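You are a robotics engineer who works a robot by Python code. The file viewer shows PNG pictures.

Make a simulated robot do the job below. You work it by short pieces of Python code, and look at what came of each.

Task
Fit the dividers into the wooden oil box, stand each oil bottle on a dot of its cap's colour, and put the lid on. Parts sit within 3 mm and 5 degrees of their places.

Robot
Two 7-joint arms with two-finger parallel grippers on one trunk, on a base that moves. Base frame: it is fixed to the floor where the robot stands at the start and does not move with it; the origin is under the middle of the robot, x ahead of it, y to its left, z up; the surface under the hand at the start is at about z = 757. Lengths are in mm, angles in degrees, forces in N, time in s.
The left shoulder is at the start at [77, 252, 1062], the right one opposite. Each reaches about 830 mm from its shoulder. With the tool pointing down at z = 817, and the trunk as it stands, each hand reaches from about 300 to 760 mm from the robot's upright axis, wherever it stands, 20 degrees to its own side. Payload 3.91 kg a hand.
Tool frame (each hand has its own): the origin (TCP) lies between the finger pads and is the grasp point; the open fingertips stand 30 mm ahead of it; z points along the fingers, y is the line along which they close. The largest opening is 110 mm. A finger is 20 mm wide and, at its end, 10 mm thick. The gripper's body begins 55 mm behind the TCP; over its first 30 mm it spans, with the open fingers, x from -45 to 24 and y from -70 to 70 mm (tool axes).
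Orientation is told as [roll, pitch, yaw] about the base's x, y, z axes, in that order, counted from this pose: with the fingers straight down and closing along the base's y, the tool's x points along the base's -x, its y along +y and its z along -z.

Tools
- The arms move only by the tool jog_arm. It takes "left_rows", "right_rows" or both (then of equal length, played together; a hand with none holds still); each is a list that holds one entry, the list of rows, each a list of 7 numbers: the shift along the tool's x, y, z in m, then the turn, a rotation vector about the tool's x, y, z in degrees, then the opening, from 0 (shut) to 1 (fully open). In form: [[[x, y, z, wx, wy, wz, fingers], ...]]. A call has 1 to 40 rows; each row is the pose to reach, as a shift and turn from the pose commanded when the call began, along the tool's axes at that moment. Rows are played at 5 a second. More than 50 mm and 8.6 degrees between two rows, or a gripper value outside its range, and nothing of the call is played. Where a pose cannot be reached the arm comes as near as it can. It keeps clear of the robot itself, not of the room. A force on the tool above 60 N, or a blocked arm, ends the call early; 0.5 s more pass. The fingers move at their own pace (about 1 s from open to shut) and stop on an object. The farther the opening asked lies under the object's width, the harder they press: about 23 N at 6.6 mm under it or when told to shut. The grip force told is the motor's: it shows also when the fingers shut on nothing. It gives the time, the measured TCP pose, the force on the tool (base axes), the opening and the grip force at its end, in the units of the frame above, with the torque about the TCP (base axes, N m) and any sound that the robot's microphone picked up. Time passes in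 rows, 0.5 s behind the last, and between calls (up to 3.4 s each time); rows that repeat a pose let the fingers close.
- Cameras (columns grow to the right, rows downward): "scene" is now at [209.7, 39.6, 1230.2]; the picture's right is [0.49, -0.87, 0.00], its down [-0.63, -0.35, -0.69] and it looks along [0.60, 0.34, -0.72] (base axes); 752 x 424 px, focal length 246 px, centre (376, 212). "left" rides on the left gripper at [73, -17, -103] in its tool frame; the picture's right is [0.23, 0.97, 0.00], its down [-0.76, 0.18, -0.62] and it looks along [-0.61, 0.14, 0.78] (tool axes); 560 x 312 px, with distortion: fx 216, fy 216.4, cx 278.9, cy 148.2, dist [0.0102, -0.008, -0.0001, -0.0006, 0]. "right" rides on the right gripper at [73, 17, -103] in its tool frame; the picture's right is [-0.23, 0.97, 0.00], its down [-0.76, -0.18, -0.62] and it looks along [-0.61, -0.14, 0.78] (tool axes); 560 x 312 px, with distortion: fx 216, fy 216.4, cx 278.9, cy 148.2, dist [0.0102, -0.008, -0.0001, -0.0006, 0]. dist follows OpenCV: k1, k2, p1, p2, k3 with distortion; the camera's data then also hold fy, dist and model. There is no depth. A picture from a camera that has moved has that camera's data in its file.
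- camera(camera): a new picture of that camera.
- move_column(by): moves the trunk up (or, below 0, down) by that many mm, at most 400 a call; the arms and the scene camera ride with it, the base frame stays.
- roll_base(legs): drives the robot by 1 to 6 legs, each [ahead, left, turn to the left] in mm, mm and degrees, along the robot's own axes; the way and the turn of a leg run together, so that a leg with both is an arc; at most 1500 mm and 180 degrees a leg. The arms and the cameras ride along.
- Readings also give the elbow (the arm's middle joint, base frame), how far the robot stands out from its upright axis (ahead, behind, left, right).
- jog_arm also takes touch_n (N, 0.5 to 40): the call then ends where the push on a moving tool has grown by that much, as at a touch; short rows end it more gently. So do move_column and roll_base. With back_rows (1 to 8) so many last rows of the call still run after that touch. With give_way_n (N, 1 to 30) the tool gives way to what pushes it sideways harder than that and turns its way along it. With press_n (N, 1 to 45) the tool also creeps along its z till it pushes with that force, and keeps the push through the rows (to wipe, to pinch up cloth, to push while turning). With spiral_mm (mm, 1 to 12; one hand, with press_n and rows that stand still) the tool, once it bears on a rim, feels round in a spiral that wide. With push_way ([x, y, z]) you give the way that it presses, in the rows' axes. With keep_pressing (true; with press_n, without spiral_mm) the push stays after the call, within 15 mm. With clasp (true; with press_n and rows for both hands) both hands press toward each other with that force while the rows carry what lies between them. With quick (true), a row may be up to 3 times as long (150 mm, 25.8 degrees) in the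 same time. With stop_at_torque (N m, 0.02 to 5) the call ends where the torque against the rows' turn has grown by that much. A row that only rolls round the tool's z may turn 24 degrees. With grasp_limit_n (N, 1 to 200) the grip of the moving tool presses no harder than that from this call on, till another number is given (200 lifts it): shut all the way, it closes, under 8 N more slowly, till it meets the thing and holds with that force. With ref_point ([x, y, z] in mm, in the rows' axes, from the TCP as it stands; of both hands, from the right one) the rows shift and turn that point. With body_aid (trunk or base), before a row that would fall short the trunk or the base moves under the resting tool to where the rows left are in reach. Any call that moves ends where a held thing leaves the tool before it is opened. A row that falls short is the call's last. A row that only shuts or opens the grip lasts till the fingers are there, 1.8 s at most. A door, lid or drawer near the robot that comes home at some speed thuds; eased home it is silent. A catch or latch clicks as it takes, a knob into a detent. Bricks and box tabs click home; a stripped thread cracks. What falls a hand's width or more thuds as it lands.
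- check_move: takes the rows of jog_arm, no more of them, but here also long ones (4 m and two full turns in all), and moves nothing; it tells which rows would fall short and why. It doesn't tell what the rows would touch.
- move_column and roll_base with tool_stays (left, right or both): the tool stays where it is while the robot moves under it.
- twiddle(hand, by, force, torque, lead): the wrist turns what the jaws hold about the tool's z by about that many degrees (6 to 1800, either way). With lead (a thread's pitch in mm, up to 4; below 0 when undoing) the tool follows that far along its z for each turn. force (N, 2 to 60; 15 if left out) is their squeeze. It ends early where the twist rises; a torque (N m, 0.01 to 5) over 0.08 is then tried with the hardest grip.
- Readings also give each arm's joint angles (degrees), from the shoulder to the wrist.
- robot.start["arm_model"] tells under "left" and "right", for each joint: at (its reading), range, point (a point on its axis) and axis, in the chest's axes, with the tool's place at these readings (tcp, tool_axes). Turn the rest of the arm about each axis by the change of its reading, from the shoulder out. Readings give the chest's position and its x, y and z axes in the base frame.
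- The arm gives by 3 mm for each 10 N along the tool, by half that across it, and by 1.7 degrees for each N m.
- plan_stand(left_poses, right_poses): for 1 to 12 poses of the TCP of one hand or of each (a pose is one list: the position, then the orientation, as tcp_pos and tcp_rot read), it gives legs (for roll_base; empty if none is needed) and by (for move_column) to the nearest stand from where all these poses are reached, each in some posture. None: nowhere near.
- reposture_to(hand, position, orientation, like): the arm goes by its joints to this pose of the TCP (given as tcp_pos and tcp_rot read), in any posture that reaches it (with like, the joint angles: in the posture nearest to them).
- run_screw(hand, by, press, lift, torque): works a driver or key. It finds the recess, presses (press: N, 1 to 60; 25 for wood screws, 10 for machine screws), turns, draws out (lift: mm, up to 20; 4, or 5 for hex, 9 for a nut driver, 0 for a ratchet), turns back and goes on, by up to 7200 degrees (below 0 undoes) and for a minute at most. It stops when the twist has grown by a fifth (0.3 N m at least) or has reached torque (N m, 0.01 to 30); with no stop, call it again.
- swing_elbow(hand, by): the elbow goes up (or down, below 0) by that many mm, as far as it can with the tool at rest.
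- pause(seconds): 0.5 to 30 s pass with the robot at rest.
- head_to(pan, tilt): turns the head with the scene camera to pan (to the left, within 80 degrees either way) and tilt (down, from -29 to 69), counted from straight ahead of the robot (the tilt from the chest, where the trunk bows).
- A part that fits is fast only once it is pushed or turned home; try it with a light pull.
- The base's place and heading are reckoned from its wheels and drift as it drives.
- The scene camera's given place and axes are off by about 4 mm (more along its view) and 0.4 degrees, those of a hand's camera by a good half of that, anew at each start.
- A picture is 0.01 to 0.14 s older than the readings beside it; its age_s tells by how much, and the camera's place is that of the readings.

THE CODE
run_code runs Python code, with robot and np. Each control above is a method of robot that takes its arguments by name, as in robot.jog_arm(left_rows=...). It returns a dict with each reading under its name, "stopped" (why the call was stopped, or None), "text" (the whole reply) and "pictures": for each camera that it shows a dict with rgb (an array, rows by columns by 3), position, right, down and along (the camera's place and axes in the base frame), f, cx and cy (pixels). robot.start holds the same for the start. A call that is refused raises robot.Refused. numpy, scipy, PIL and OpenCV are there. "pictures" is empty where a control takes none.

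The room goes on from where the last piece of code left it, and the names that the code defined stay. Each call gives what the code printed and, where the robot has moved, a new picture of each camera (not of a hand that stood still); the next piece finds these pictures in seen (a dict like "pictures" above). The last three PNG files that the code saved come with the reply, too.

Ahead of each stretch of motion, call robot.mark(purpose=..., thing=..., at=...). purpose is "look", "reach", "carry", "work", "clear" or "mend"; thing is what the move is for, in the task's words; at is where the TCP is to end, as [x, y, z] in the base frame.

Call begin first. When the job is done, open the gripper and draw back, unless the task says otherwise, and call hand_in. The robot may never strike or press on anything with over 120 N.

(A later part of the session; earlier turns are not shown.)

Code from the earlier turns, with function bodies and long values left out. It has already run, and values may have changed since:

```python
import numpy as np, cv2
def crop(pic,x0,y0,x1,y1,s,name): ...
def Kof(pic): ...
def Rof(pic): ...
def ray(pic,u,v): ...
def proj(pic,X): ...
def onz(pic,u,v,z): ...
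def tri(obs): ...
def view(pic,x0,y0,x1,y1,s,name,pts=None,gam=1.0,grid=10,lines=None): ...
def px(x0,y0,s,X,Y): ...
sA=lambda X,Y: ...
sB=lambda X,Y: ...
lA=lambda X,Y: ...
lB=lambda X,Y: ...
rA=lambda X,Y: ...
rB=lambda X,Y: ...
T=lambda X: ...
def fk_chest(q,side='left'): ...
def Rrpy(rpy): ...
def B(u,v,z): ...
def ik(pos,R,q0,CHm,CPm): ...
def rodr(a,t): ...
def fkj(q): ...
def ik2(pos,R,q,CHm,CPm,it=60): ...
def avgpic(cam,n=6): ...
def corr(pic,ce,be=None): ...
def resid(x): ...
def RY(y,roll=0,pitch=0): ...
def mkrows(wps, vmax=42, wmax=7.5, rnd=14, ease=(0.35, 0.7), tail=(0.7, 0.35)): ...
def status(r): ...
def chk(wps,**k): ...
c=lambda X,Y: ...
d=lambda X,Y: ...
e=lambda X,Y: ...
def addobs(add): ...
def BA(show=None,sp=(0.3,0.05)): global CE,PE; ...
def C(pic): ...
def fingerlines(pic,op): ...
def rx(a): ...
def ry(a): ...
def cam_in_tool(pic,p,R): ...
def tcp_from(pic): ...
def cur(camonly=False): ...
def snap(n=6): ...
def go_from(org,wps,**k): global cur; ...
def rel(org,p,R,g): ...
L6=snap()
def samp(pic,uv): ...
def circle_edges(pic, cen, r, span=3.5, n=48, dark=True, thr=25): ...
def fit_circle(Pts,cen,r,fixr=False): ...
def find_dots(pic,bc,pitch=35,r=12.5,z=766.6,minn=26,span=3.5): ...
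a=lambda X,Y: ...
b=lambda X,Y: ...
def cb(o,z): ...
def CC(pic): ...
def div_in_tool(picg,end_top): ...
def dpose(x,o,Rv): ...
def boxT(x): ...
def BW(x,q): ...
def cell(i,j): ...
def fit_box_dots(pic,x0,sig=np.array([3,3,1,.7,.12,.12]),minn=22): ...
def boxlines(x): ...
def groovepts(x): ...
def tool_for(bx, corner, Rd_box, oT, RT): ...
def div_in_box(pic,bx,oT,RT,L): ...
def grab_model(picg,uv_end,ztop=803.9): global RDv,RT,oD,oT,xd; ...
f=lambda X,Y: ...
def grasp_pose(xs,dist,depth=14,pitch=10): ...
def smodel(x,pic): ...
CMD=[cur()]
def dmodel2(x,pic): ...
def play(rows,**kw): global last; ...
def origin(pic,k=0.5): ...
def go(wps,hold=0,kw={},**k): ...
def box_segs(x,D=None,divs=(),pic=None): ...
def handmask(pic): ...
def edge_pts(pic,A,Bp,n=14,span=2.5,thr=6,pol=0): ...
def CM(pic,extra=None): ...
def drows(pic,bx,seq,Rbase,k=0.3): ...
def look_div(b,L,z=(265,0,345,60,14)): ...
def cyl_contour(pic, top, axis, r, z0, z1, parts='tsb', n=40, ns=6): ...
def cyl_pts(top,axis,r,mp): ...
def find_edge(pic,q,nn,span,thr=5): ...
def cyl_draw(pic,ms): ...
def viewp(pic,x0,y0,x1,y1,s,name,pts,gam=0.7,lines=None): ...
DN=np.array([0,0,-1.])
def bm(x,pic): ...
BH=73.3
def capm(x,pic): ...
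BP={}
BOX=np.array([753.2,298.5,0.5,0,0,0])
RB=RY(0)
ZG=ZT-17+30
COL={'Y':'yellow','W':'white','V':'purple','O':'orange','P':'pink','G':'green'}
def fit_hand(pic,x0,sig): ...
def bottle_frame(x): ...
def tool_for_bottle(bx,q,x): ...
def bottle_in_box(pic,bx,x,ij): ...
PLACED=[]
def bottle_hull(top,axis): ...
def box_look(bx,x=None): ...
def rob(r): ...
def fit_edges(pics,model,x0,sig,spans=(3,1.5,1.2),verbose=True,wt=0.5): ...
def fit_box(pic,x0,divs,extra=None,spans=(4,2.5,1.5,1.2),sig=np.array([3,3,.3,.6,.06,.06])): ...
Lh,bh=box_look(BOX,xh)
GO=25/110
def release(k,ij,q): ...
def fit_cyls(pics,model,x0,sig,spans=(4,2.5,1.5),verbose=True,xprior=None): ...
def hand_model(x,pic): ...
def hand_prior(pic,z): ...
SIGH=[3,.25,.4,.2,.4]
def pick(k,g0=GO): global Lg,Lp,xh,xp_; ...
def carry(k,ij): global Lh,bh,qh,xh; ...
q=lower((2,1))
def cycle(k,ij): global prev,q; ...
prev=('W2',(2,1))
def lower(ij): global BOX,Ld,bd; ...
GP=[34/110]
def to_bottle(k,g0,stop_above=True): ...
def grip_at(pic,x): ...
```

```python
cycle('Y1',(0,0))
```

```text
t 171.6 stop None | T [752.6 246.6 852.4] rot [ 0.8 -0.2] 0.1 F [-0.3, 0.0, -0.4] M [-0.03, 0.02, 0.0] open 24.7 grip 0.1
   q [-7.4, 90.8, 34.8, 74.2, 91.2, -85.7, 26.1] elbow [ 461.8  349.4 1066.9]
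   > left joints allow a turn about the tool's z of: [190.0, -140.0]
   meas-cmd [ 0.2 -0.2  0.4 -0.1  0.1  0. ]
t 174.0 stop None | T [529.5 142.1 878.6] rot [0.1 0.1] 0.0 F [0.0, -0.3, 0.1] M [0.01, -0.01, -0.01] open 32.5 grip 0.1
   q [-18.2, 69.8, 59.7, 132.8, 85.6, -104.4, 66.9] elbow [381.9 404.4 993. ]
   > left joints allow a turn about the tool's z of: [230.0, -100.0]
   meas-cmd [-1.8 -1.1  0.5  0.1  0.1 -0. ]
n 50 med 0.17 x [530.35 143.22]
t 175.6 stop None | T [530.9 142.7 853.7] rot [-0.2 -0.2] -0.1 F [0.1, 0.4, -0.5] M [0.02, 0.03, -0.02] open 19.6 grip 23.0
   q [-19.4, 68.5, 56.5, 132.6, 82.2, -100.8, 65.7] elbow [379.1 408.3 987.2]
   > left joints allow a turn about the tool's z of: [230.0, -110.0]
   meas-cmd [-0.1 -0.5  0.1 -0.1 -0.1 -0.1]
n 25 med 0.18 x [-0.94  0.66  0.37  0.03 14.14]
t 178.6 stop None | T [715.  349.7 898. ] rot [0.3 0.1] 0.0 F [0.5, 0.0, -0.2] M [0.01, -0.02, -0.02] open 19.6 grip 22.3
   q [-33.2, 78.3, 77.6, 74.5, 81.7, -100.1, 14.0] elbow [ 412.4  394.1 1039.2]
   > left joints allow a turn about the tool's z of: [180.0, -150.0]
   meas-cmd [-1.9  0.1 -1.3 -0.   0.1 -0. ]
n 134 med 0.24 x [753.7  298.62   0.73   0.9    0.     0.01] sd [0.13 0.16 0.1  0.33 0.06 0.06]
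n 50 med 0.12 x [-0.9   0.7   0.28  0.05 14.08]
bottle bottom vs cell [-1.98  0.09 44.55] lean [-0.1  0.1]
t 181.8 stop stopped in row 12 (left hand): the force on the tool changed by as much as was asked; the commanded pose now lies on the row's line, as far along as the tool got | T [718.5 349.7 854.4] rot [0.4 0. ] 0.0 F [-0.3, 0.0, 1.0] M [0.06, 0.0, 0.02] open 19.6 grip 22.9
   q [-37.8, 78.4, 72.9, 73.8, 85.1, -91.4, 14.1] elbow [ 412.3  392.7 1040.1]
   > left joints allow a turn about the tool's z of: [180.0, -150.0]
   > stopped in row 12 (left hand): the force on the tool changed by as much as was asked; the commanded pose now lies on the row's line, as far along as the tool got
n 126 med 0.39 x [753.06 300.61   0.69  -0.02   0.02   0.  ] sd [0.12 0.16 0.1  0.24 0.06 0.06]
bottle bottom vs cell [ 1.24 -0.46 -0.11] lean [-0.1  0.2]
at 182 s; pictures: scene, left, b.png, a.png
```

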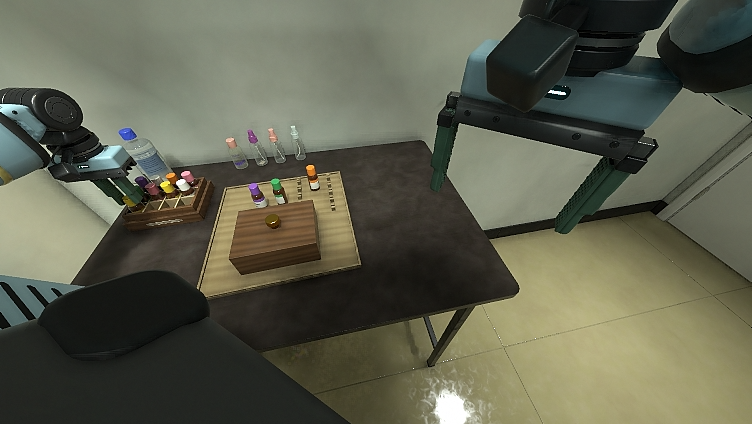

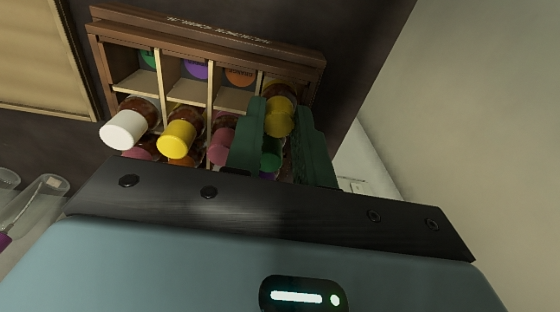

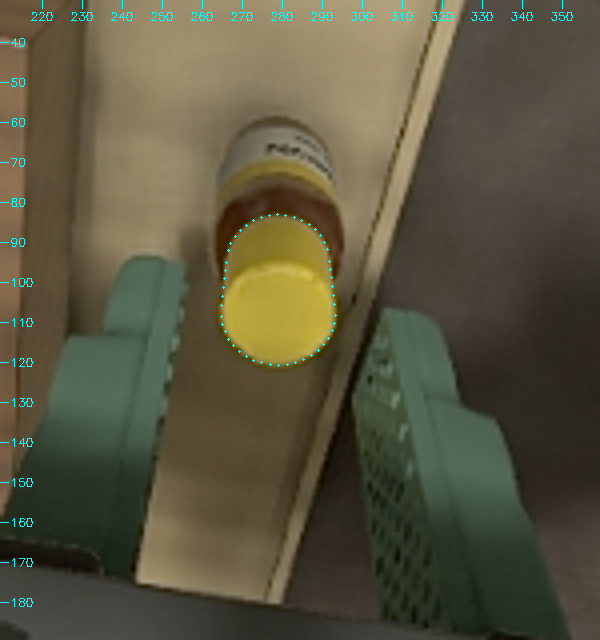

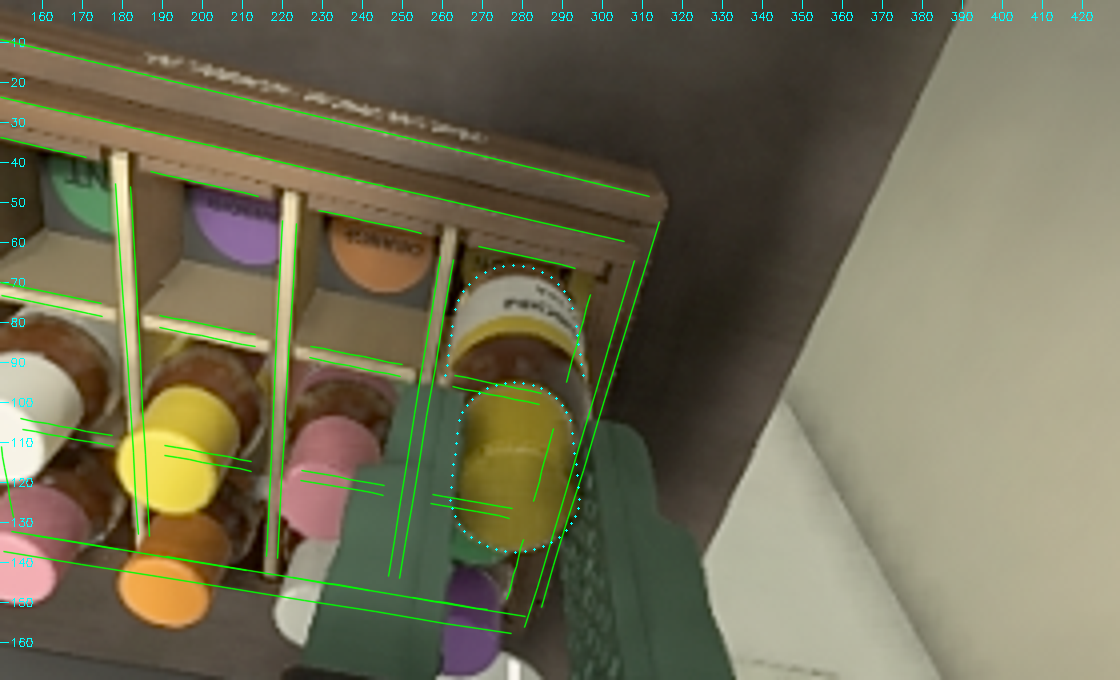

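```python
cycle('O2',(0,1))
```

```text
t 182.7 stop None | T [718.5 349.7 854.3] rot [0.4 0. ] 0.0 F [-0.6, 0.0, 0.3] M [-0.03, -0.03, 0.03] open 24.7 grip 0.0
   q [-37.8, 78.4, 72.9, 73.8, 85.1, -91.4, 14.1] elbow [ 412.3  392.7 1040.1]
   > left joints allow a turn about the tool's z of: [180.0, -150.0]
   meas-cmd [-0.  -0.  -0.1 -0.   0.  -0. ]
t 185.9 stop None | T [743.1 -68.1 878.9] rot [-0.3 -0.2] 0.1 F [0.2, -0.4, 1.1] M [0.02, 0.02, -0.02] open 33.2 grip 0.1
   q [-47.9, 125.9, 73.9, 70.2, 98.3, -84.2, 56.3] elbow [ 550.7  170.  1092.8]
   > left joints allow a turn about the tool's z of: [220.0, -110.0]
   meas-cmd [-3.5  0.7  2.5 -0.2 -0.2  0.1]
n 50 med 0.09 x [746.17 -70.57]
t 187.8 stop None | T [747.  -68.6 852.9] rot [-0.2 -0.2] 0.1 F [0.1, 0.1, -0.1] M [0.04, 0.0, 0.02] open 19.7 grip 23.0
   q [-50.5, 126.8, 72.9, 68.3, 98.4, -81.1, 55.2] elbow [ 552.2  165.1 1081.4]
   > left joints allow a turn about the tool's z of: [220.0, -120.0]
   meas-cmd [ 0.3  1.4  1.5 -0.3 -0.3  0.1]
n 23 med 0.12 x [ 0.94  0.58  0.57  0.1  12.62]
t 191.5 stop None | T [720.8 315.9 898.1] rot [ 0.5 -0.1] 0.1 F [-0.9, -0.2, -0.7] M [-0.02, 0.06, 0.01] open 19.7 grip 23.6
   q [-26.8, 80.1, 70.3, 77.6, 82.2, -99.7, 19.3] elbow [ 424.3  384.9 1042.1]
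   > left joints allow a turn about the tool's z of: [190.0, -150.0]
   meas-cmd [ 0.7  1.2 -0.4 -0.1 -0.1  0.1]
n 131 med 0.22 x [753.06 299.93   0.7    0.92  -0.01   0.  ] sd [0.13 0.13 0.1  0.3  0.06 0.06]
n 46 med 0.18 x [ 0.98  0.6   0.84  0.09 12.6 ]
bottle bottom vs cell [ 0.57 -0.59 44.74] lean [ 0.  -0.5]
t 194.2 stop None | T [719.3 315.8 852.5] rot [ 0.9 -0.1] 0.0 F [-0.2, 0.4, 2.5] M [-0.06, -0.01, -0.04] open 19.6 grip 23.0
   q [-28.1, 79.3, 63.7, 77.8, 83.4, -92.0, 19.5] elbow [ 418.7  388.1 1034.2]
   > left joints allow a turn about the tool's z of: [190.0, -150.0]
   meas-cmd [-0.8  0.3  1.3 -0.1 -0.1 -0. ]
n 99 med 0.29 x [752.06 298.99   0.67   0.21   0.     0.  ] sd [0.14 0.15 0.11 0.28 0.06 0.06]
bottle bottom vs cell [ 0.34  0.88 -0.29] lean [ 0.  -0.1]
at 194 s; pictures: scene, left, b.png, a.png
```

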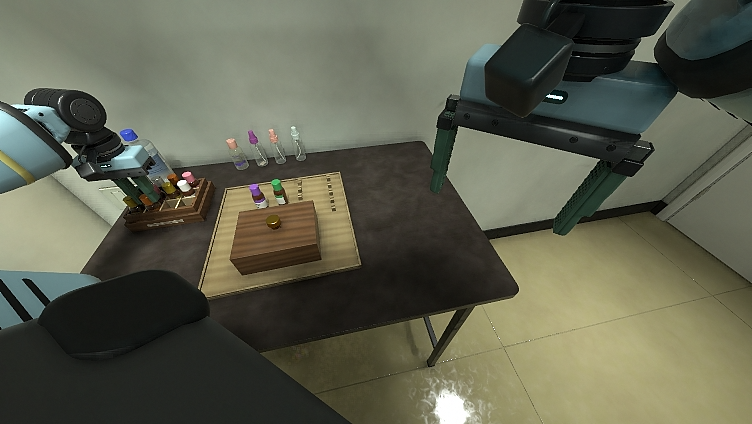

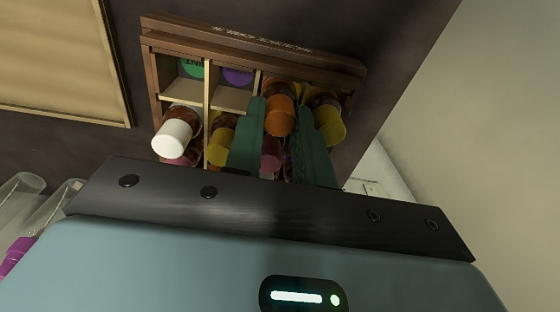

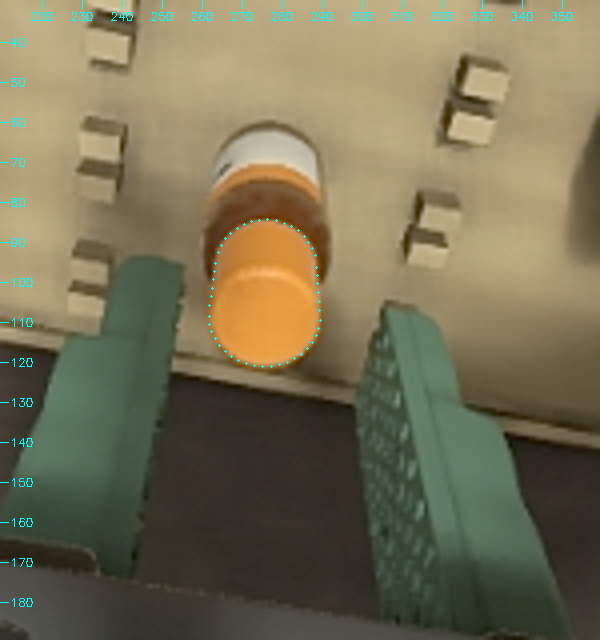

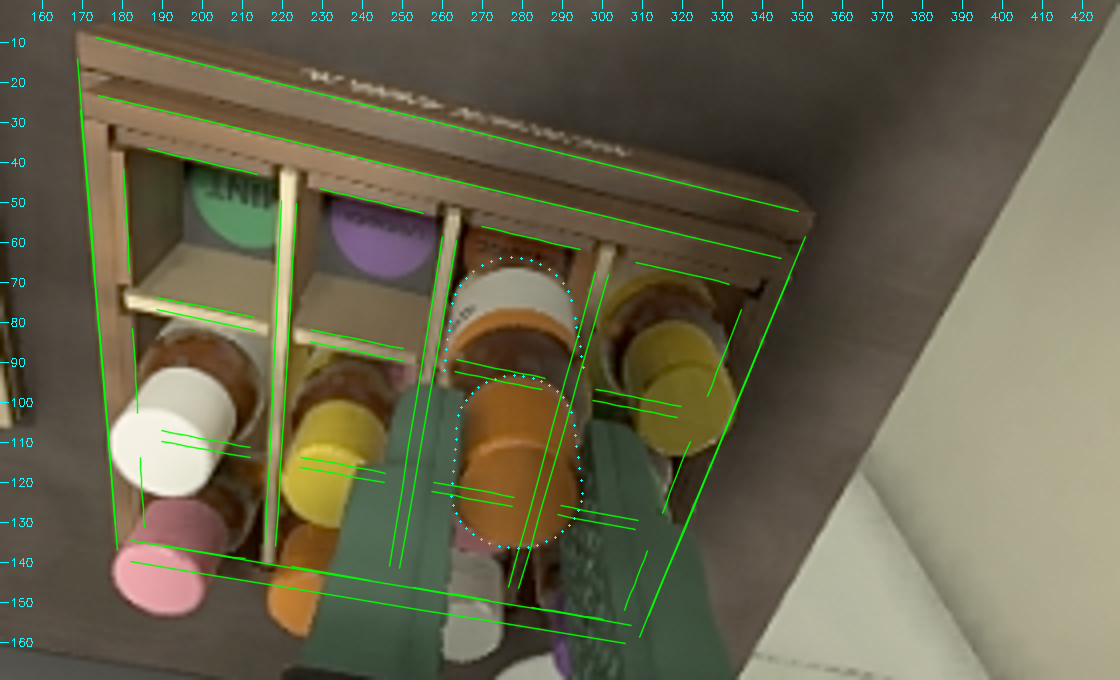

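```python
cycle('V2',(0,2))
```

```text
t 195.0 stop None | T [720.1 316.8 851.1] rot [ 0.9 -0.1] 0.0 F [-0.3, 0.2, -0.2] M [0.01, 0.01, 0.0] open 24.8 grip 0.0
   q [-28.1, 79.2, 63.6, 77.8, 83.4, -91.9, 19.6] elbow [ 418.7  388.1 1034.2]
   > left joints allow a turn about the tool's z of: [190.0, -150.0]
   meas-cmd [ 0.4  0.5  0.3 -0.1 -0.   0. ]
t 197.5 stop None | T [698.8  69.9 876.6] rot [ 0.  -0.2] 0.1 F [0.6, 0.7, 0.6] M [-0.01, 0.03, 0.01] open 32.6 grip 0.1
   q [-28.9, 101.8, 58.7, 93.7, 95.1, -86.2, 55.2] elbow [ 500.4  304.1 1086.4]
   > left joints allow a turn about the tool's z of: [220.0, -110.0]
   meas-cmd [ 1.2  0.8  0.4  0.1 -0.2  0. ]
n 48 med 0.16 x [698.54  68.7 ]
t 199.2 stop None | T [697.9  68.6 851.4] rot [-0.4 -0.1] 0.1 F [0.2, -0.3, -0.5] M [0.0, 0.02, 0.02] open 19.9 grip 22.5
   q [-31.1, 101.9, 56.9, 93.7, 94.9, -81.8, 55.1] elbow [ 500.1  303.8 1080.8]
   > left joints allow a turn about the tool's z of: [220.0, -110.0]
   meas-cmd [ 0.8  0.4 -0.6 -0.3 -0.3  0.1]
n 27 med 0.45 x [-0.45  0.67  0.31  0.04 11.94]
t 201.9 stop None | T [718.4 283.3 898. ] rot [0.  0.1] 0.1 F [-0.4, 0.7, -0.4] M [-0.02, -0.01, -0.04] open 19.9 grip 23.5
   q [-16.7, 81.1, 62.7, 81.1, 82.2, -101.9, 24.2] elbow [ 432.4  378.1 1028.1]
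   > left joints allow a turn about the tool's z of: [190.0, -140.0]
   meas-cmd [ 0.4  2.1 -0.4 -0.3  0.1  0. ]
n 109 med 0.18 x [753.53 298.31   0.65   0.03   0.     0.  ] sd [0.14 0.11 0.1  0.33 0.06 0.06]
n 49 med 0.33 x [-0.52  0.74  0.09  0.07 11.81]
bottle bottom vs cell [ 0.5   1.85 45.19] lean [-0.2 -0. ]
t 204.5 stop None | T [718.1 278.1 852. ] rot [-0.1 -0.4] 0.0 F [-0.4, 0.1, 4.3] M [0.02, 0.02, -0.03] open 19.7 grip 23.2
   q [-18.1, 79.9, 56.6, 82.1, 82.9, -94.1, 25.1] elbow [ 426.8  382.3 1022. ]
   > left joints allow a turn about the tool's z of: [190.0, -140.0]
   meas-cmd [ 0.1 -1.7  1.8 -0.1 -0.3 -0.1]
n 90 med 0.22 x [752.9  298.6    0.57  -0.    -0.     0.  ] sd [0.14 0.11 0.1  0.26 0.06 0.06]
bottle bottom vs cell [ 0.95 -1.69  0.1 ] lean [ 0.3 -0.2]
at 205 s; pictures: scene, left, b.png, a.png
```

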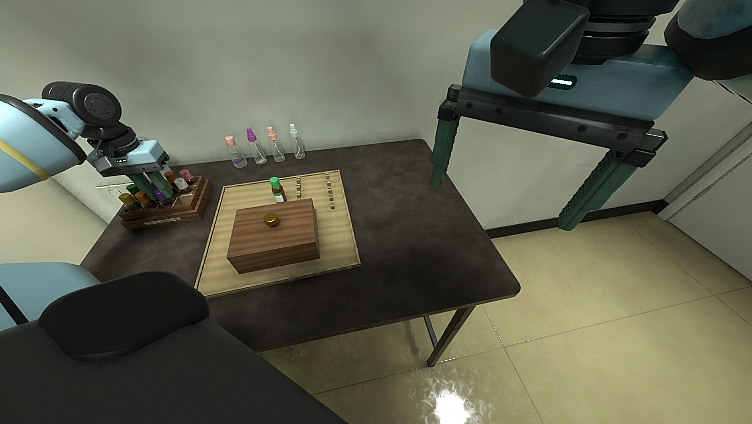

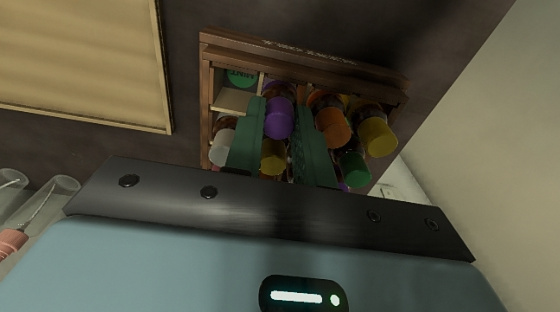

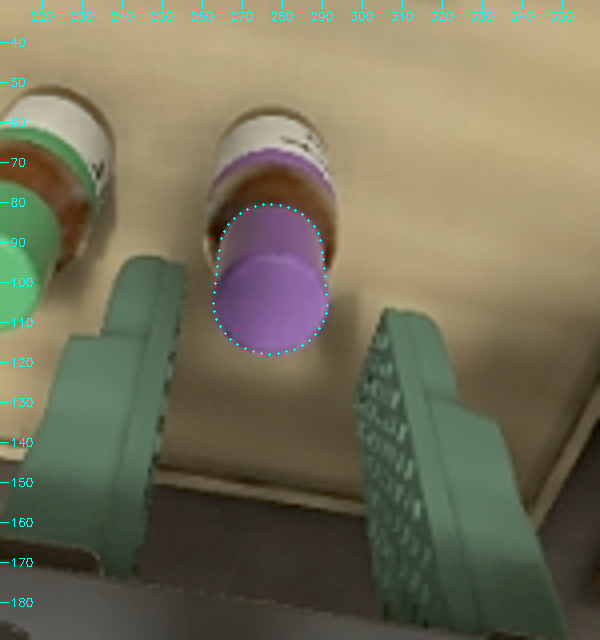

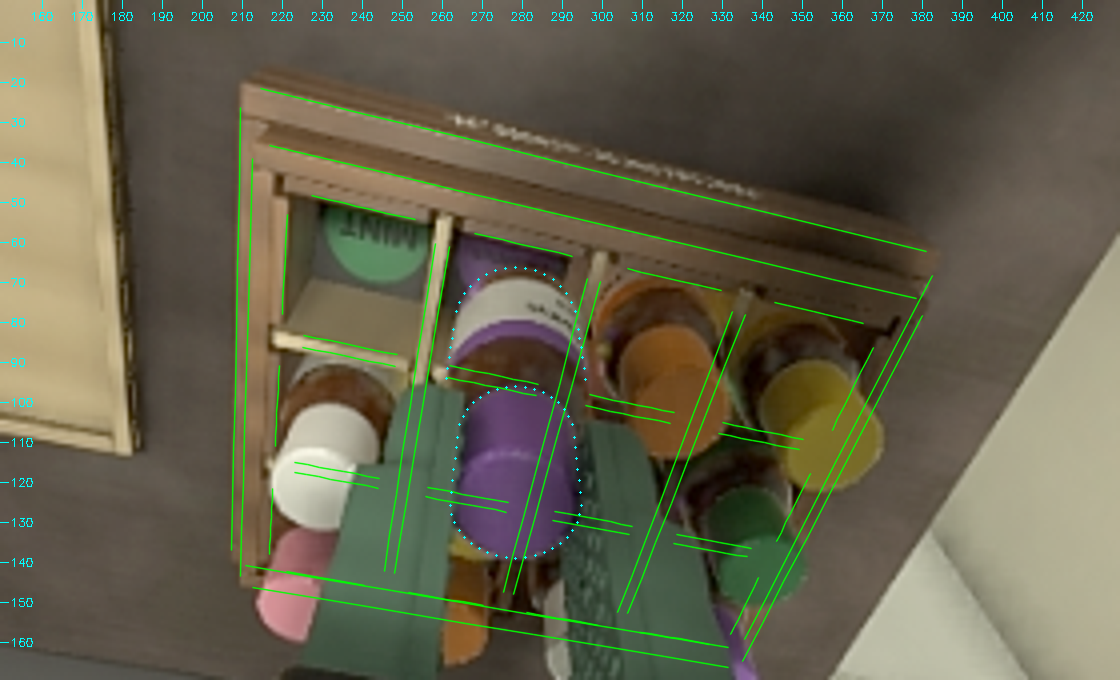

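```python
cycle('G1',(0,3))
```

```text
t 205.6 stop None | T [718.5 280.7 851.3] rot [-0.1 -0.3] 0.0 F [-0.4, 0.7, 0.2] M [0.02, 0.01, -0.04] open 24.7 grip 0.2
   q [-18.0, 79.7, 56.6, 82.1, 82.7, -94.1, 24.8] elbow [ 427.6  382.  1023.1]
   > left joints allow a turn about the tool's z of: [190.0, -140.0]
   meas-cmd [ 1.  -0.8  0.6 -0.1 -0.2 -0.1]
t 208.4 stop None | T [704.9  15.8 877.9] rot [-0.2 -0.1] 0.0 F [-1.1, 0.0, 0.1] M [0.01, 0.01, -0.04] open 32.5 grip 0.0
   q [-28.4, 110.9, 54.5, 90.0, 100.0, -81.5, 58.6] elbow [ 521.   262.8 1106.8]
   > left joints allow a turn about the tool's z of: [230.0, -110.0]
   meas-cmd [-0.5 -0.9  1.1 -0.2 -0.2  0.1]
n 49 med 0.13 x [706.24  18.23]
t 210.0 stop None | T [705.7  18.2 854. ] rot [ 0.3 -0.2] 0.0 F [1.0, 0.0, 0.7] M [0.0, -0.01, 0.0] open 19.9 grip 23.1
   q [-30.8, 111.5, 53.0, 89.5, 99.3, -78.3, 58.4] elbow [ 520.4  257.8 1103.7]
   > left joints allow a turn about the tool's z of: [230.0, -110.0]
   meas-cmd [ 0.5  0.4  1.5  0.3 -0.2  0.1]
n 28 med 0.14 x [-0.11  0.59  0.75  0.19 13.83]
t 212.8 stop None | T [718.9 245.5 897.9] rot [ 0.8 -0.2] 0.0 F [0.1, -0.4, 0.1] M [-0.01, 0.03, -0.06] open 19.9 grip 23.5
   q [-10.7, 83.5, 55.2, 84.6, 83.4, -101.2, 30.3] elbow [ 442.   372.8 1033.2]
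   > left joints allow a turn about the tool's z of: [200.0, -140.0]
   meas-cmd [-0.2  0.5 -2.5 -0.  -0.  -0. ]
n 82 med 0.2 x [753.28 299.43   0.64  -0.16  -0.01   0.  ] sd [0.14 0.17 0.11 0.39 0.06 0.06]
n 53 med 0.16 x [-0.09  0.61  0.86  0.18 13.81]
bottle bottom vs cell [ 0.09  0.12 42.98] lean [-0.  -0.2]
t 215.5 stop None | T [719.3 245.3 852.7] rot [ 0.8 -0.2] 0.0 F [0.3, 0.3, -0.9] M [0.05, 0.0, 0.01] open 19.9 grip 22.8
   q [-15.5, 83.1, 51.6, 84.7, 84.4, -92.9, 30.6] elbow [ 441.3  374.7 1031.6]
   > left joints allow a turn about the tool's z of: [200.0, -140.0]
   meas-cmd [ 0.1 -0.9  0.  -0.2 -0.  -0.1]
n 69 med 0.24 x [752.13 298.25   0.61   0.06  -0.01   0.01] sd [0.16 0.19 0.1  0.39 0.06 0.06]
bottle bottom vs cell [ 1.2  -1.33 -1.31] lean [-0.  -0.2]
at 216 s; pictures: scene, left, b.png, a.png
```

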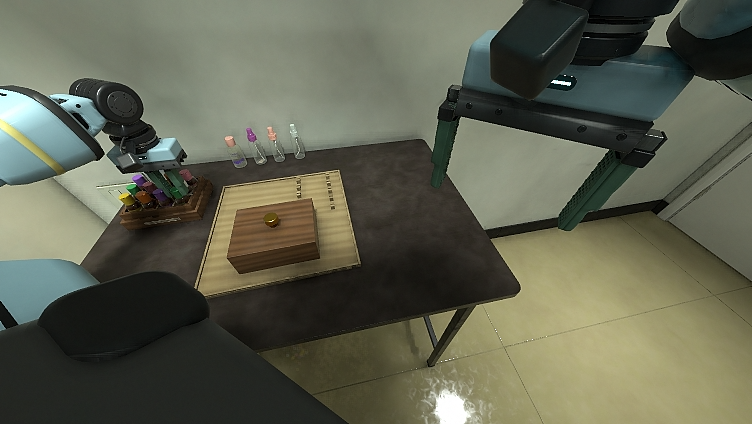

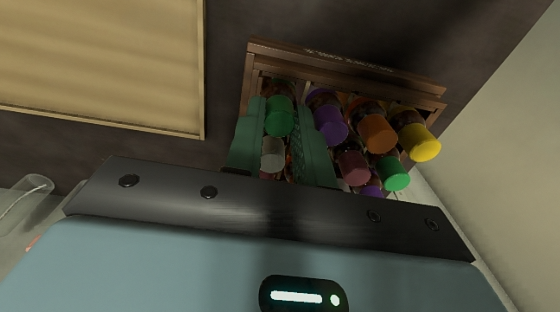

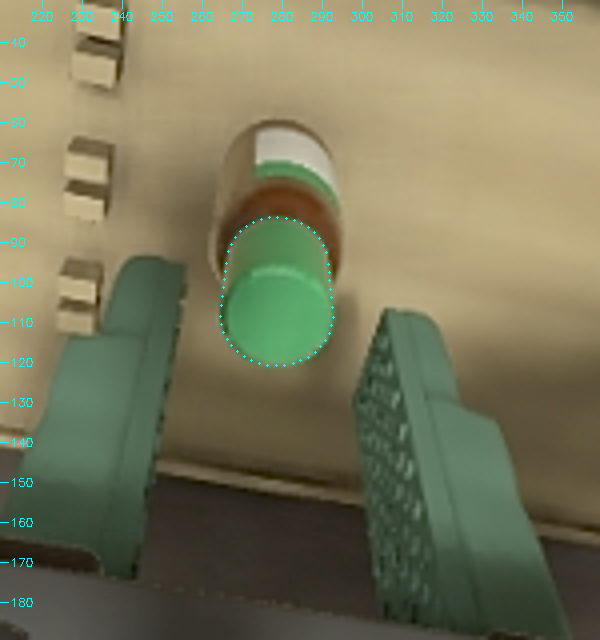

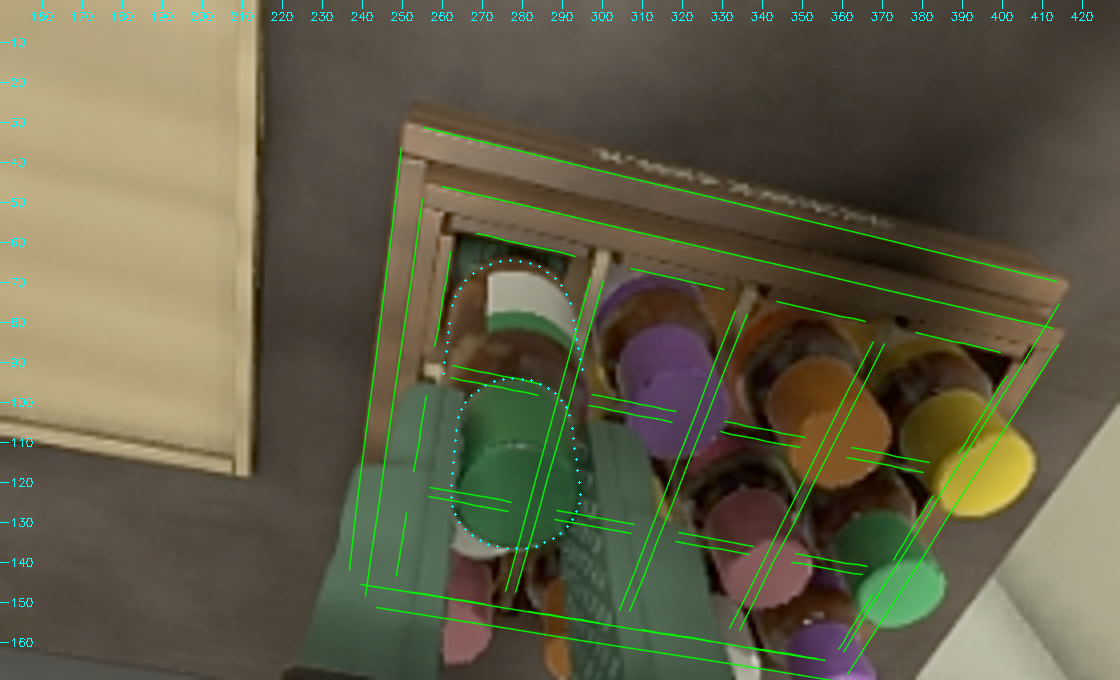

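```python
release(*prev,q)
p0,R0c=CMD[0]
robot.mark(purpose="reach",thing="lid",at=B(565,13,862).tolist())
go([(p0+[0,0,35],R0c,GO),(B(705,232,925),RB,40/110)],rnd=8)
Lv,bv=box_look(BOX); c_=CM(Lv); ms=[]
def check_caps(pic,bx,cells):
    c_=CM(pic); out={}
    for ij in cells:
        m=lambda x,p:[(BW(bx,cell(*ij)+[x[0],x[1],BH]),DN,10.35,0.4,21.5,'ts')]
        x=fit_cyls([c_],m,[0,0],np.array([2,2]),spans=(3.5,2,1.5),verbose=False); out[ij]=x
        print(ij,np.round(x,1),fit_cyls.q[0],round(fit_cyls.q[1],2),c_['rgb'][tuple(np.round(proj(c_,m(x,c_)[0][0])[0][::-1]).astype(int))]); ms.append(m(x,c_)[0])
    return out
check_caps(Lv,bv,PLACED)
viewp(c_,250,40,440,190,6,'a.png',cyl_draw(c_,ms))
view(CC(L6),330,145,395,200,14,'b.png',gam=0.6)
```

```text
t 216.5 stop None | T [719.4 245.2 852.7] rot [ 0.8 -0.2] 0.0 F [0.0, 0.4, 0.2] M [0.0, 0.02, 0.02] open 24.6 grip 0.1
   q [-15.5, 83.1, 51.6, 84.7, 84.4, -92.9, 30.6] elbow [ 441.3  374.7 1031.6]
   > left joints allow a turn about the tool's z of: [200.0, -140.0]
   meas-cmd [ 0.1 -0.8  0.  -0.2 -0.  -0.1]
t 217.8 stop None | T [707.2 231.2 923.1] rot [ 0.1 -0.3] 0.0 F [-0.4, -0.6, 0.5] M [-0.02, 0.04, 0.0] open 40.4 grip 0.0
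   q [-9.9, 83.5, 58.2, 88.1, 84.3, -105.1, 33.6] elbow [ 442.2  368.4 1035.1]
   > left joints allow a turn about the tool's z of: [200.0, -130.0]
   meas-cmd [ 1.8 -0.9 -1.3  0.2 -0.2 -0. ]
n 113 med 0.23 x [751.99 297.99   0.54   0.69  -0.01   0.  ] sd [0.17 0.15 0.12 0.39 0.06 0.06]
(2, 0) [1.7 2. ] 14 0.16 [146  89 173]
(2, 1) [0. 0.] 0 9 [46 65 48]
(2, 2) [-0.  -0.3] 14 0.1 [104  58  20]
(2, 3) [ 0.  -0.8] 33 0.1 [119  68  68]
(1, 0) [-0.3 -0.6] 32 0.1 [ 65 159  82]
(1, 1) [0.3 0.2] 10 0.18 [113  64  65]
(1, 2) [0. 0.] 0 9 [42 57 41]
(1, 3) [-0.1  0.6] 33 0.11 [130 131 110]
(0, 0) [0.6 1. ] 32 0.05 [212 181  40]
(0, 1) [0.1 1.8] 33 0.15 [98 54 17]
(0, 2) [0.8 0.5] 14 0.17 [58 38 66]
(0, 3) [ 0.4 -1.3] 31 0.27 [35 79 40]
at 218 s; pictures: scene, left, a.png, b.png
```

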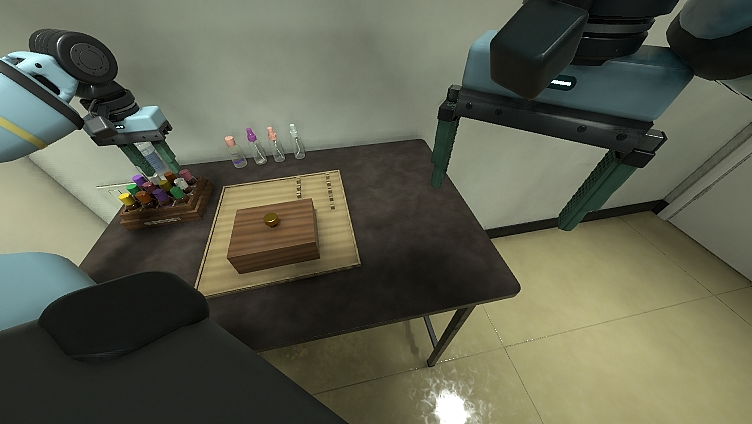

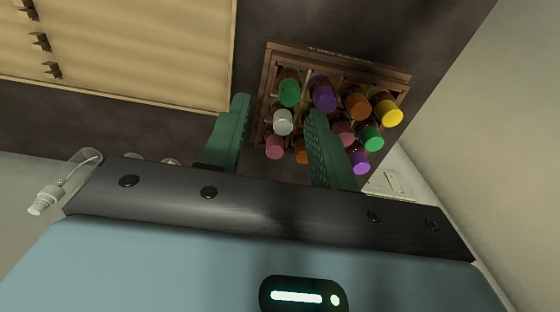

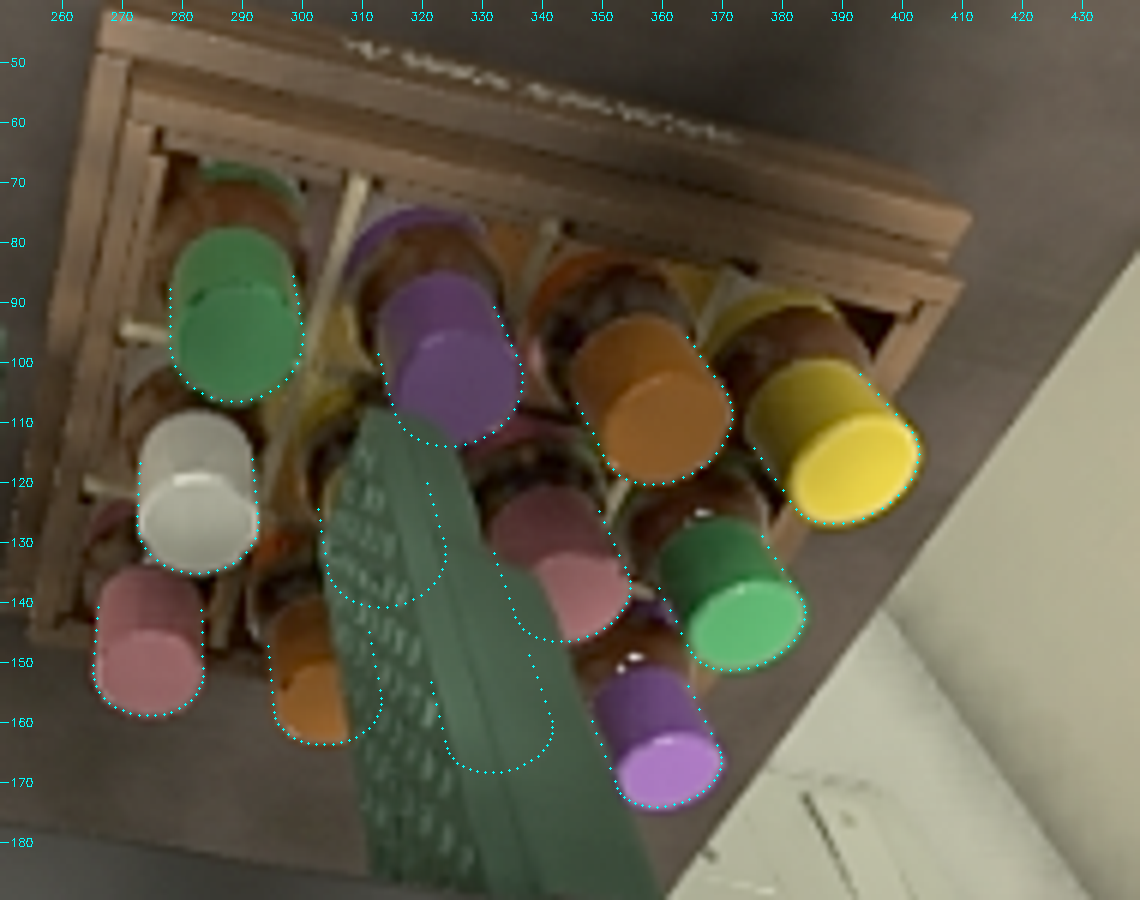

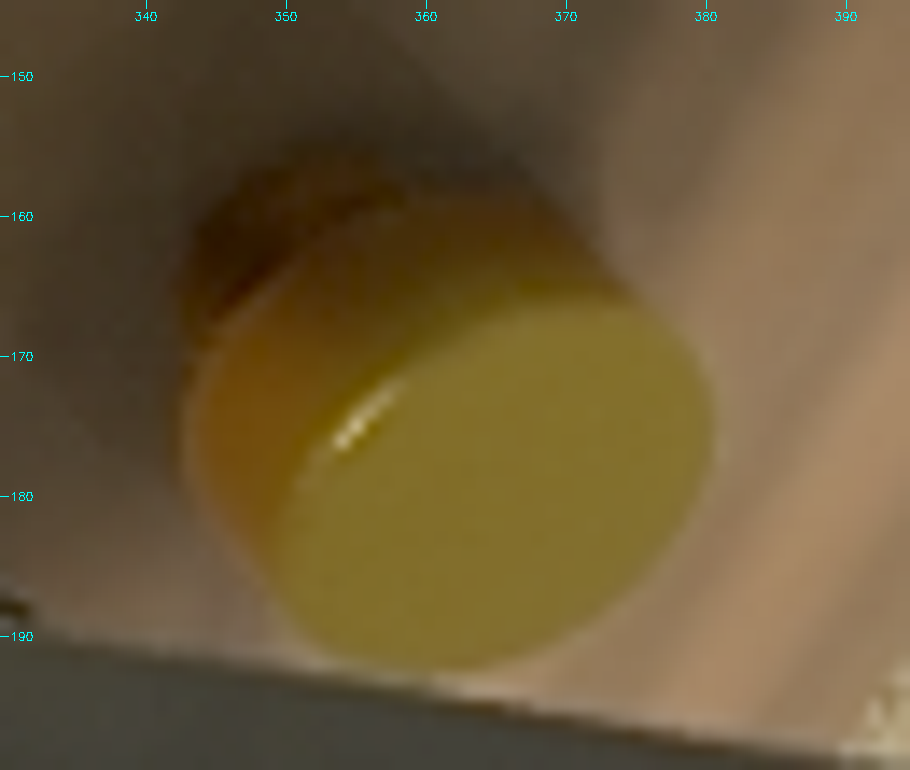

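```python
for nm,pic,bx in (('Lv',Lv,bv),('Lh',Lh,bh)):
    c_=CC(pic); 
    m_=np.zeros(c_['rgb'].shape[:2],np.uint8); cv2.fillPoly(m_,[np.array([(0,312),(60,212),(110,156),(440,204),(476,262),(560,312)])],1); c_['mask']=m_>0
    for ij in ((2,0),(1,0),(0,0)):
        m=lambda x,p:[(BW(bx,cell(*ij)+[x[0],x[1],BH]),DN,10.35,0.4,21.5,'tsb')]
        x=fit_cyls([c_],m,[0,0],np.array([3,3]),spans=(3.5,2,1.5),verbose=False); print(nm,ij,np.round(x,1),fit_cyls.q)
c6=CM(L6)
def km(x,p): return [(B(x[0],x[1],849),DN,x[2],0.5,10,'tsb')]
print(fit_cyls([c6],km,[565,12.5,13],np.array([3,3,1])))
Sx=avgpic('scene',8); view(Sx,255,200,290,235,24,'a.png',gam=0.7)
```

```text
Lv (2, 0) [1.9 2.5] (51, np.float64(0.36397386101279566))
Lv (1, 0) [-0.3 -0.6] (45, np.float64(0.16542810430762844))
Lv (0, 0) [0.7 1. ] (48, np.float64(0.06909303203735523))
Lh (2, 0) [2.2 1.9] (47, np.float64(0.2029834530397362))
Lh (1, 0) [-0.3 -1.1] (46, np.float64(0.1968047365458549))
Lh (0, 0) [0.6 0.6] (47, np.float64(0.08884271988762871))
n 25 med 0.19 x [564.86  10.66  14.02]
[564.85526607  10.65588918  14.01618011]
at 218 s; pictures: a.png
```

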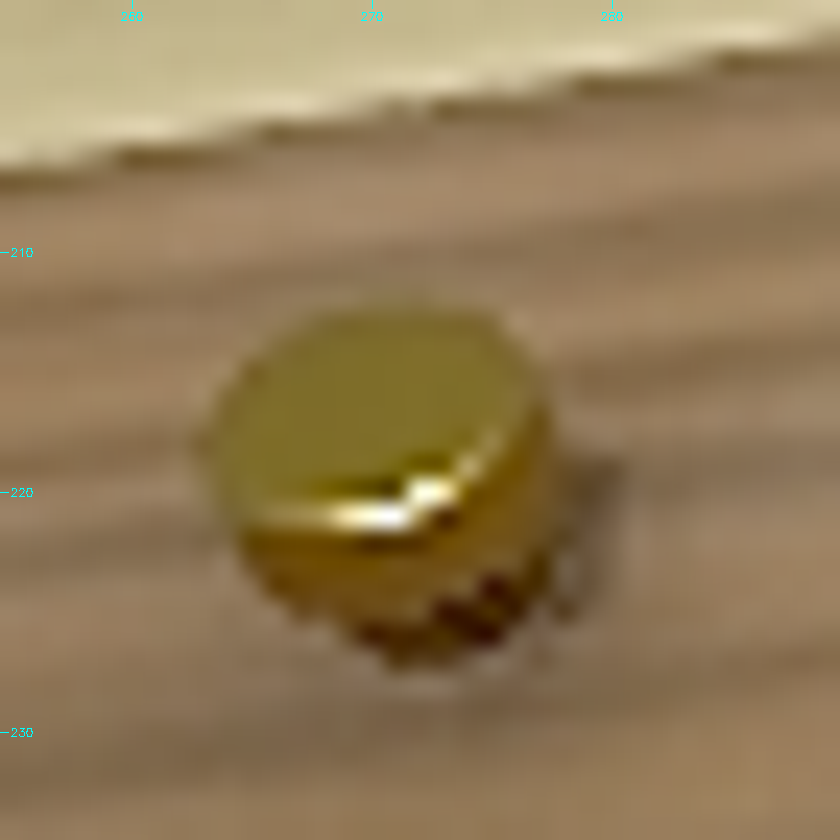

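```python
ij=(2,0); Pc=BW(BOX,cell(*ij)+[2.0-1.0,2.1-0.5,0]); Pc[2]=ZG
robot.mark(purpose="mend",thing="purple oil bottle",at=Pc.tolist())
go([(Pc+[0,0,42],RB,26/110),(Pc+[0,0,23],RB,26/110)],rnd=8,tail=(0.7,0.4,0.2))
Lp,bp=box_look(BOX); ms=[]
cc=check_caps(Lp,bp,[(2,0),(2,1),(1,0),(1,1),(1,2),(2,2),(2,3)])
viewp(CC(Lp),130,0,380,170,5,'a.png',cyl_draw(CC(Lp),ms),lines=[s_[:2] for s_ in box_segs(bp)])
p,R=Lp['tcp']; print(R.T@(BW(bp,cell(*ij)+[*cc[ij],BH])-p))
```

```text
t 219.7 stop None | T [787.5 352.  876.3] rot [0.4 0. ] -0.2 F [0.4, -0.6, -0.4] M [0.02, 0.03, 0.01] open 26.3 grip 0.1
   q [-21.5, 96.0, 49.4, 45.8, 95.7, -89.0, 1.8] elbow [ 481.3  330.4 1069.7]
   > left joints allow a turn about the tool's z of: [170.0, -170.0]
   meas-cmd [-0.4 -1.2  0.9  0.3  0.2 -0.1]
n 56 med 0.33 x [754.56 299.45   0.64   0.3    0.     0.  ] sd [0.18 0.12 0.17 0.34 0.06 0.06]
(2, 0) [2.4 1.8] 23 0.11 [43 28 51]
(2, 1) [-0.5  1.1] 16 0.1 [168 168 147]
(1, 0) [-0.6 -0.6] 34 0.15 [33 84 42]
(1, 1) [-0.  -0.1] 31 0.16 [181 106 110]
(1, 2) [-0.2  0.8] 35 0.13 [243 217  60]
(2, 2) [-0.8 -0.7] 32 0.1 [233 136  40]
(2, 3) [-0.6 -1.3] 32 0.09 [243 153 158]
[-2.50477511  1.9911271  36.71422334]
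at 220 s; pictures: scene, left, a.png
```

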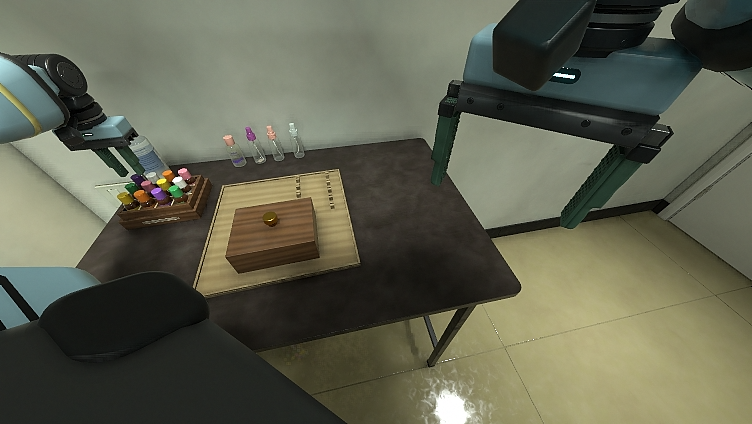

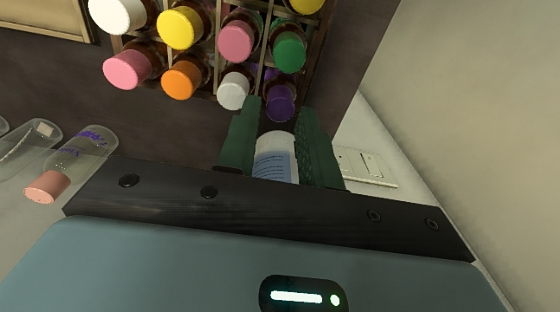

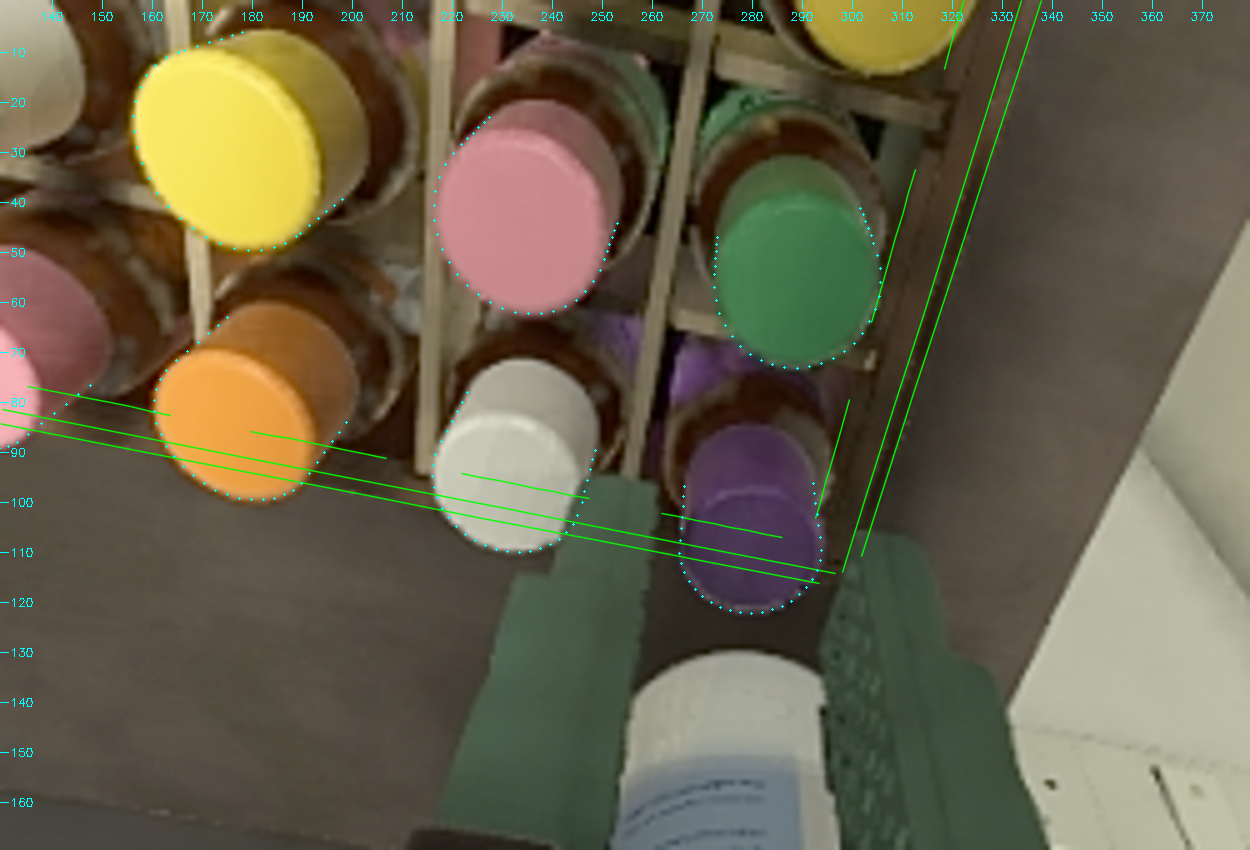

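```python
cp=BW(bp,cell(*ij)+[*cc[ij],BH]); Pg=cp+B(-1.2,-0.65+0.4,15)
robot.mark(purpose="mend",thing="purple oil bottle",at=Pg.tolist())
r=play(go_from(origin(Lp,0.4),[(Pg,RB,26/110)],vmax=8),touch_n=3)
if r['stopped'] is None:
    play([[0,0,0,0,0,0,0]])
    Lg=snap(); xp_=hand_prior(Lg,cur()[0][2]-0.2); xh=fit_cyls([CM(Lg)],hand_model,xp_,np.array(SIGH))
    # box pose from the neighbours' caps, whose places in the box are now known
    def box_by_caps(pic,b0,cells):
        m=lambda x,p:[(BW(np.r_[x[0],x[1],b0[2],x[2],0,0],cell(*c)+[*cc[c],BH]),DN,10.35,0.4,21.5,'ts') for c in cells]
        x=fit_cyls([CM(pic)],m,[b0[0],b0[1],0],np.array([3,3,.7]),spans=(5,3,1.5)); return np.r_[x[0],x[1],b0[2],x[2],0,0]
    NB=[(1,0),(1,1),(1,2),(2,2),(2,1)]
    bg=box_by_caps(Lg,bp,NB); q=bottle_in_box(Lg,bg,xh,ij)
```

```text
t 221.1 stop None | T [788.1 355.8 855.7] rot [-0.3 -0.4] -0.1 F [-0.2, 0.9, 0.1] M [0.01, 0.04, 0.01] open 26.3 grip 0.0
   q [-24.4, 95.8, 48.0, 45.3, 99.1, -85.3, 0.8] elbow [ 481.9  330.5 1066. ]
   > left joints allow a turn about the tool's z of: [170.0, -170.0]
   meas-cmd [-1.5  1.3  1.7 -0.1 -0.2 -0.1]
t 221.6 stop None | T [788.1 355.5 855.8] rot [-0.3 -0.4] -0.1 F [0.1, -0.7, 0.4] M [-0.06, -0.01, -0.01] open 19.8 grip 23.3
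   q [-24.4, 95.8, 48.0, 45.3, 99.2, -85.3, 0.8] elbow [ 481.9  330.5 1066. ]
   > left joints allow a turn about the tool's z of: [170.0, -170.0]
   meas-cmd [-1.3  0.7  1.5 -0.1 -0.2 -0.1]
n 25 med 0.45 x [-1.48  0.55  0.62  0.22 16.18]
n 155 med 0.16 x [753.39 299.73   0.27]
bottle bottom vs cell [1.89 1.79 0.29] lean [-0. -1.]
at 222 s; pictures: scene, left
```

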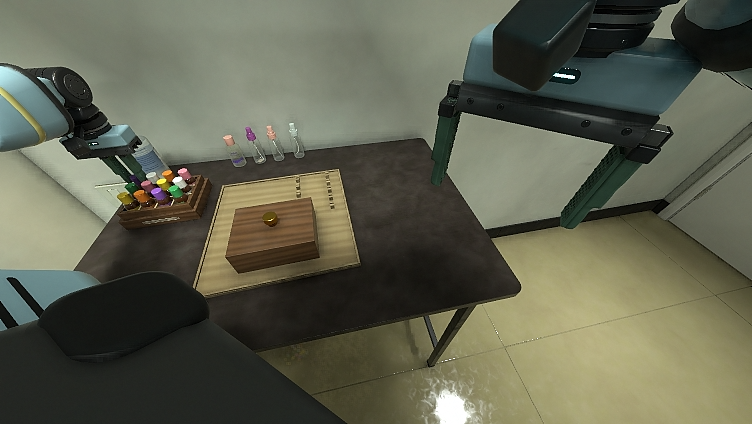

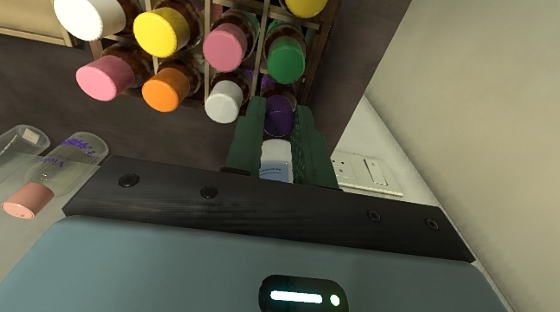

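```python
org=origin(Lg,0.3)
rows=[rel(Lg['tcp'],Lg['tcp'][0]+[0,0,1.8],Lg['tcp'][1],0)]+[rel(org,*tool_for_bottle(bg,cell(*ij)+[0,0.3,z_],xh),0) for z_ in (2,0.5,-0.8)]
play(rows,touch_n=5)
Ld=snap(); bd=box_by_caps(Ld,bg,NB); q=bottle_in_box(Ld,bd,xh,ij)
```

```text
t 222.8 stop None | T [786.4 351.  856. ] rot [ 0.7 -0.5] 0.5 F [-0.4, 0.6, 1.4] M [0.06, 0.01, -0.01] open 19.8 grip 23.2
   q [-23.0, 94.8, 48.0, 48.1, 96.4, -85.6, 3.6] elbow [ 476.1  333.4 1063.7]
   > left joints allow a turn about the tool's z of: [170.0, -160.0]
   meas-cmd [-1.  -0.4  1.9  0.1 -0.2  0.3]
n 151 med 0.17 x [753.59 299.63  -0.27]
bottle bottom vs cell [-0.17  0.25  0.12] lean [0.2 0.2]
at 223 s; pictures: scene, left
```

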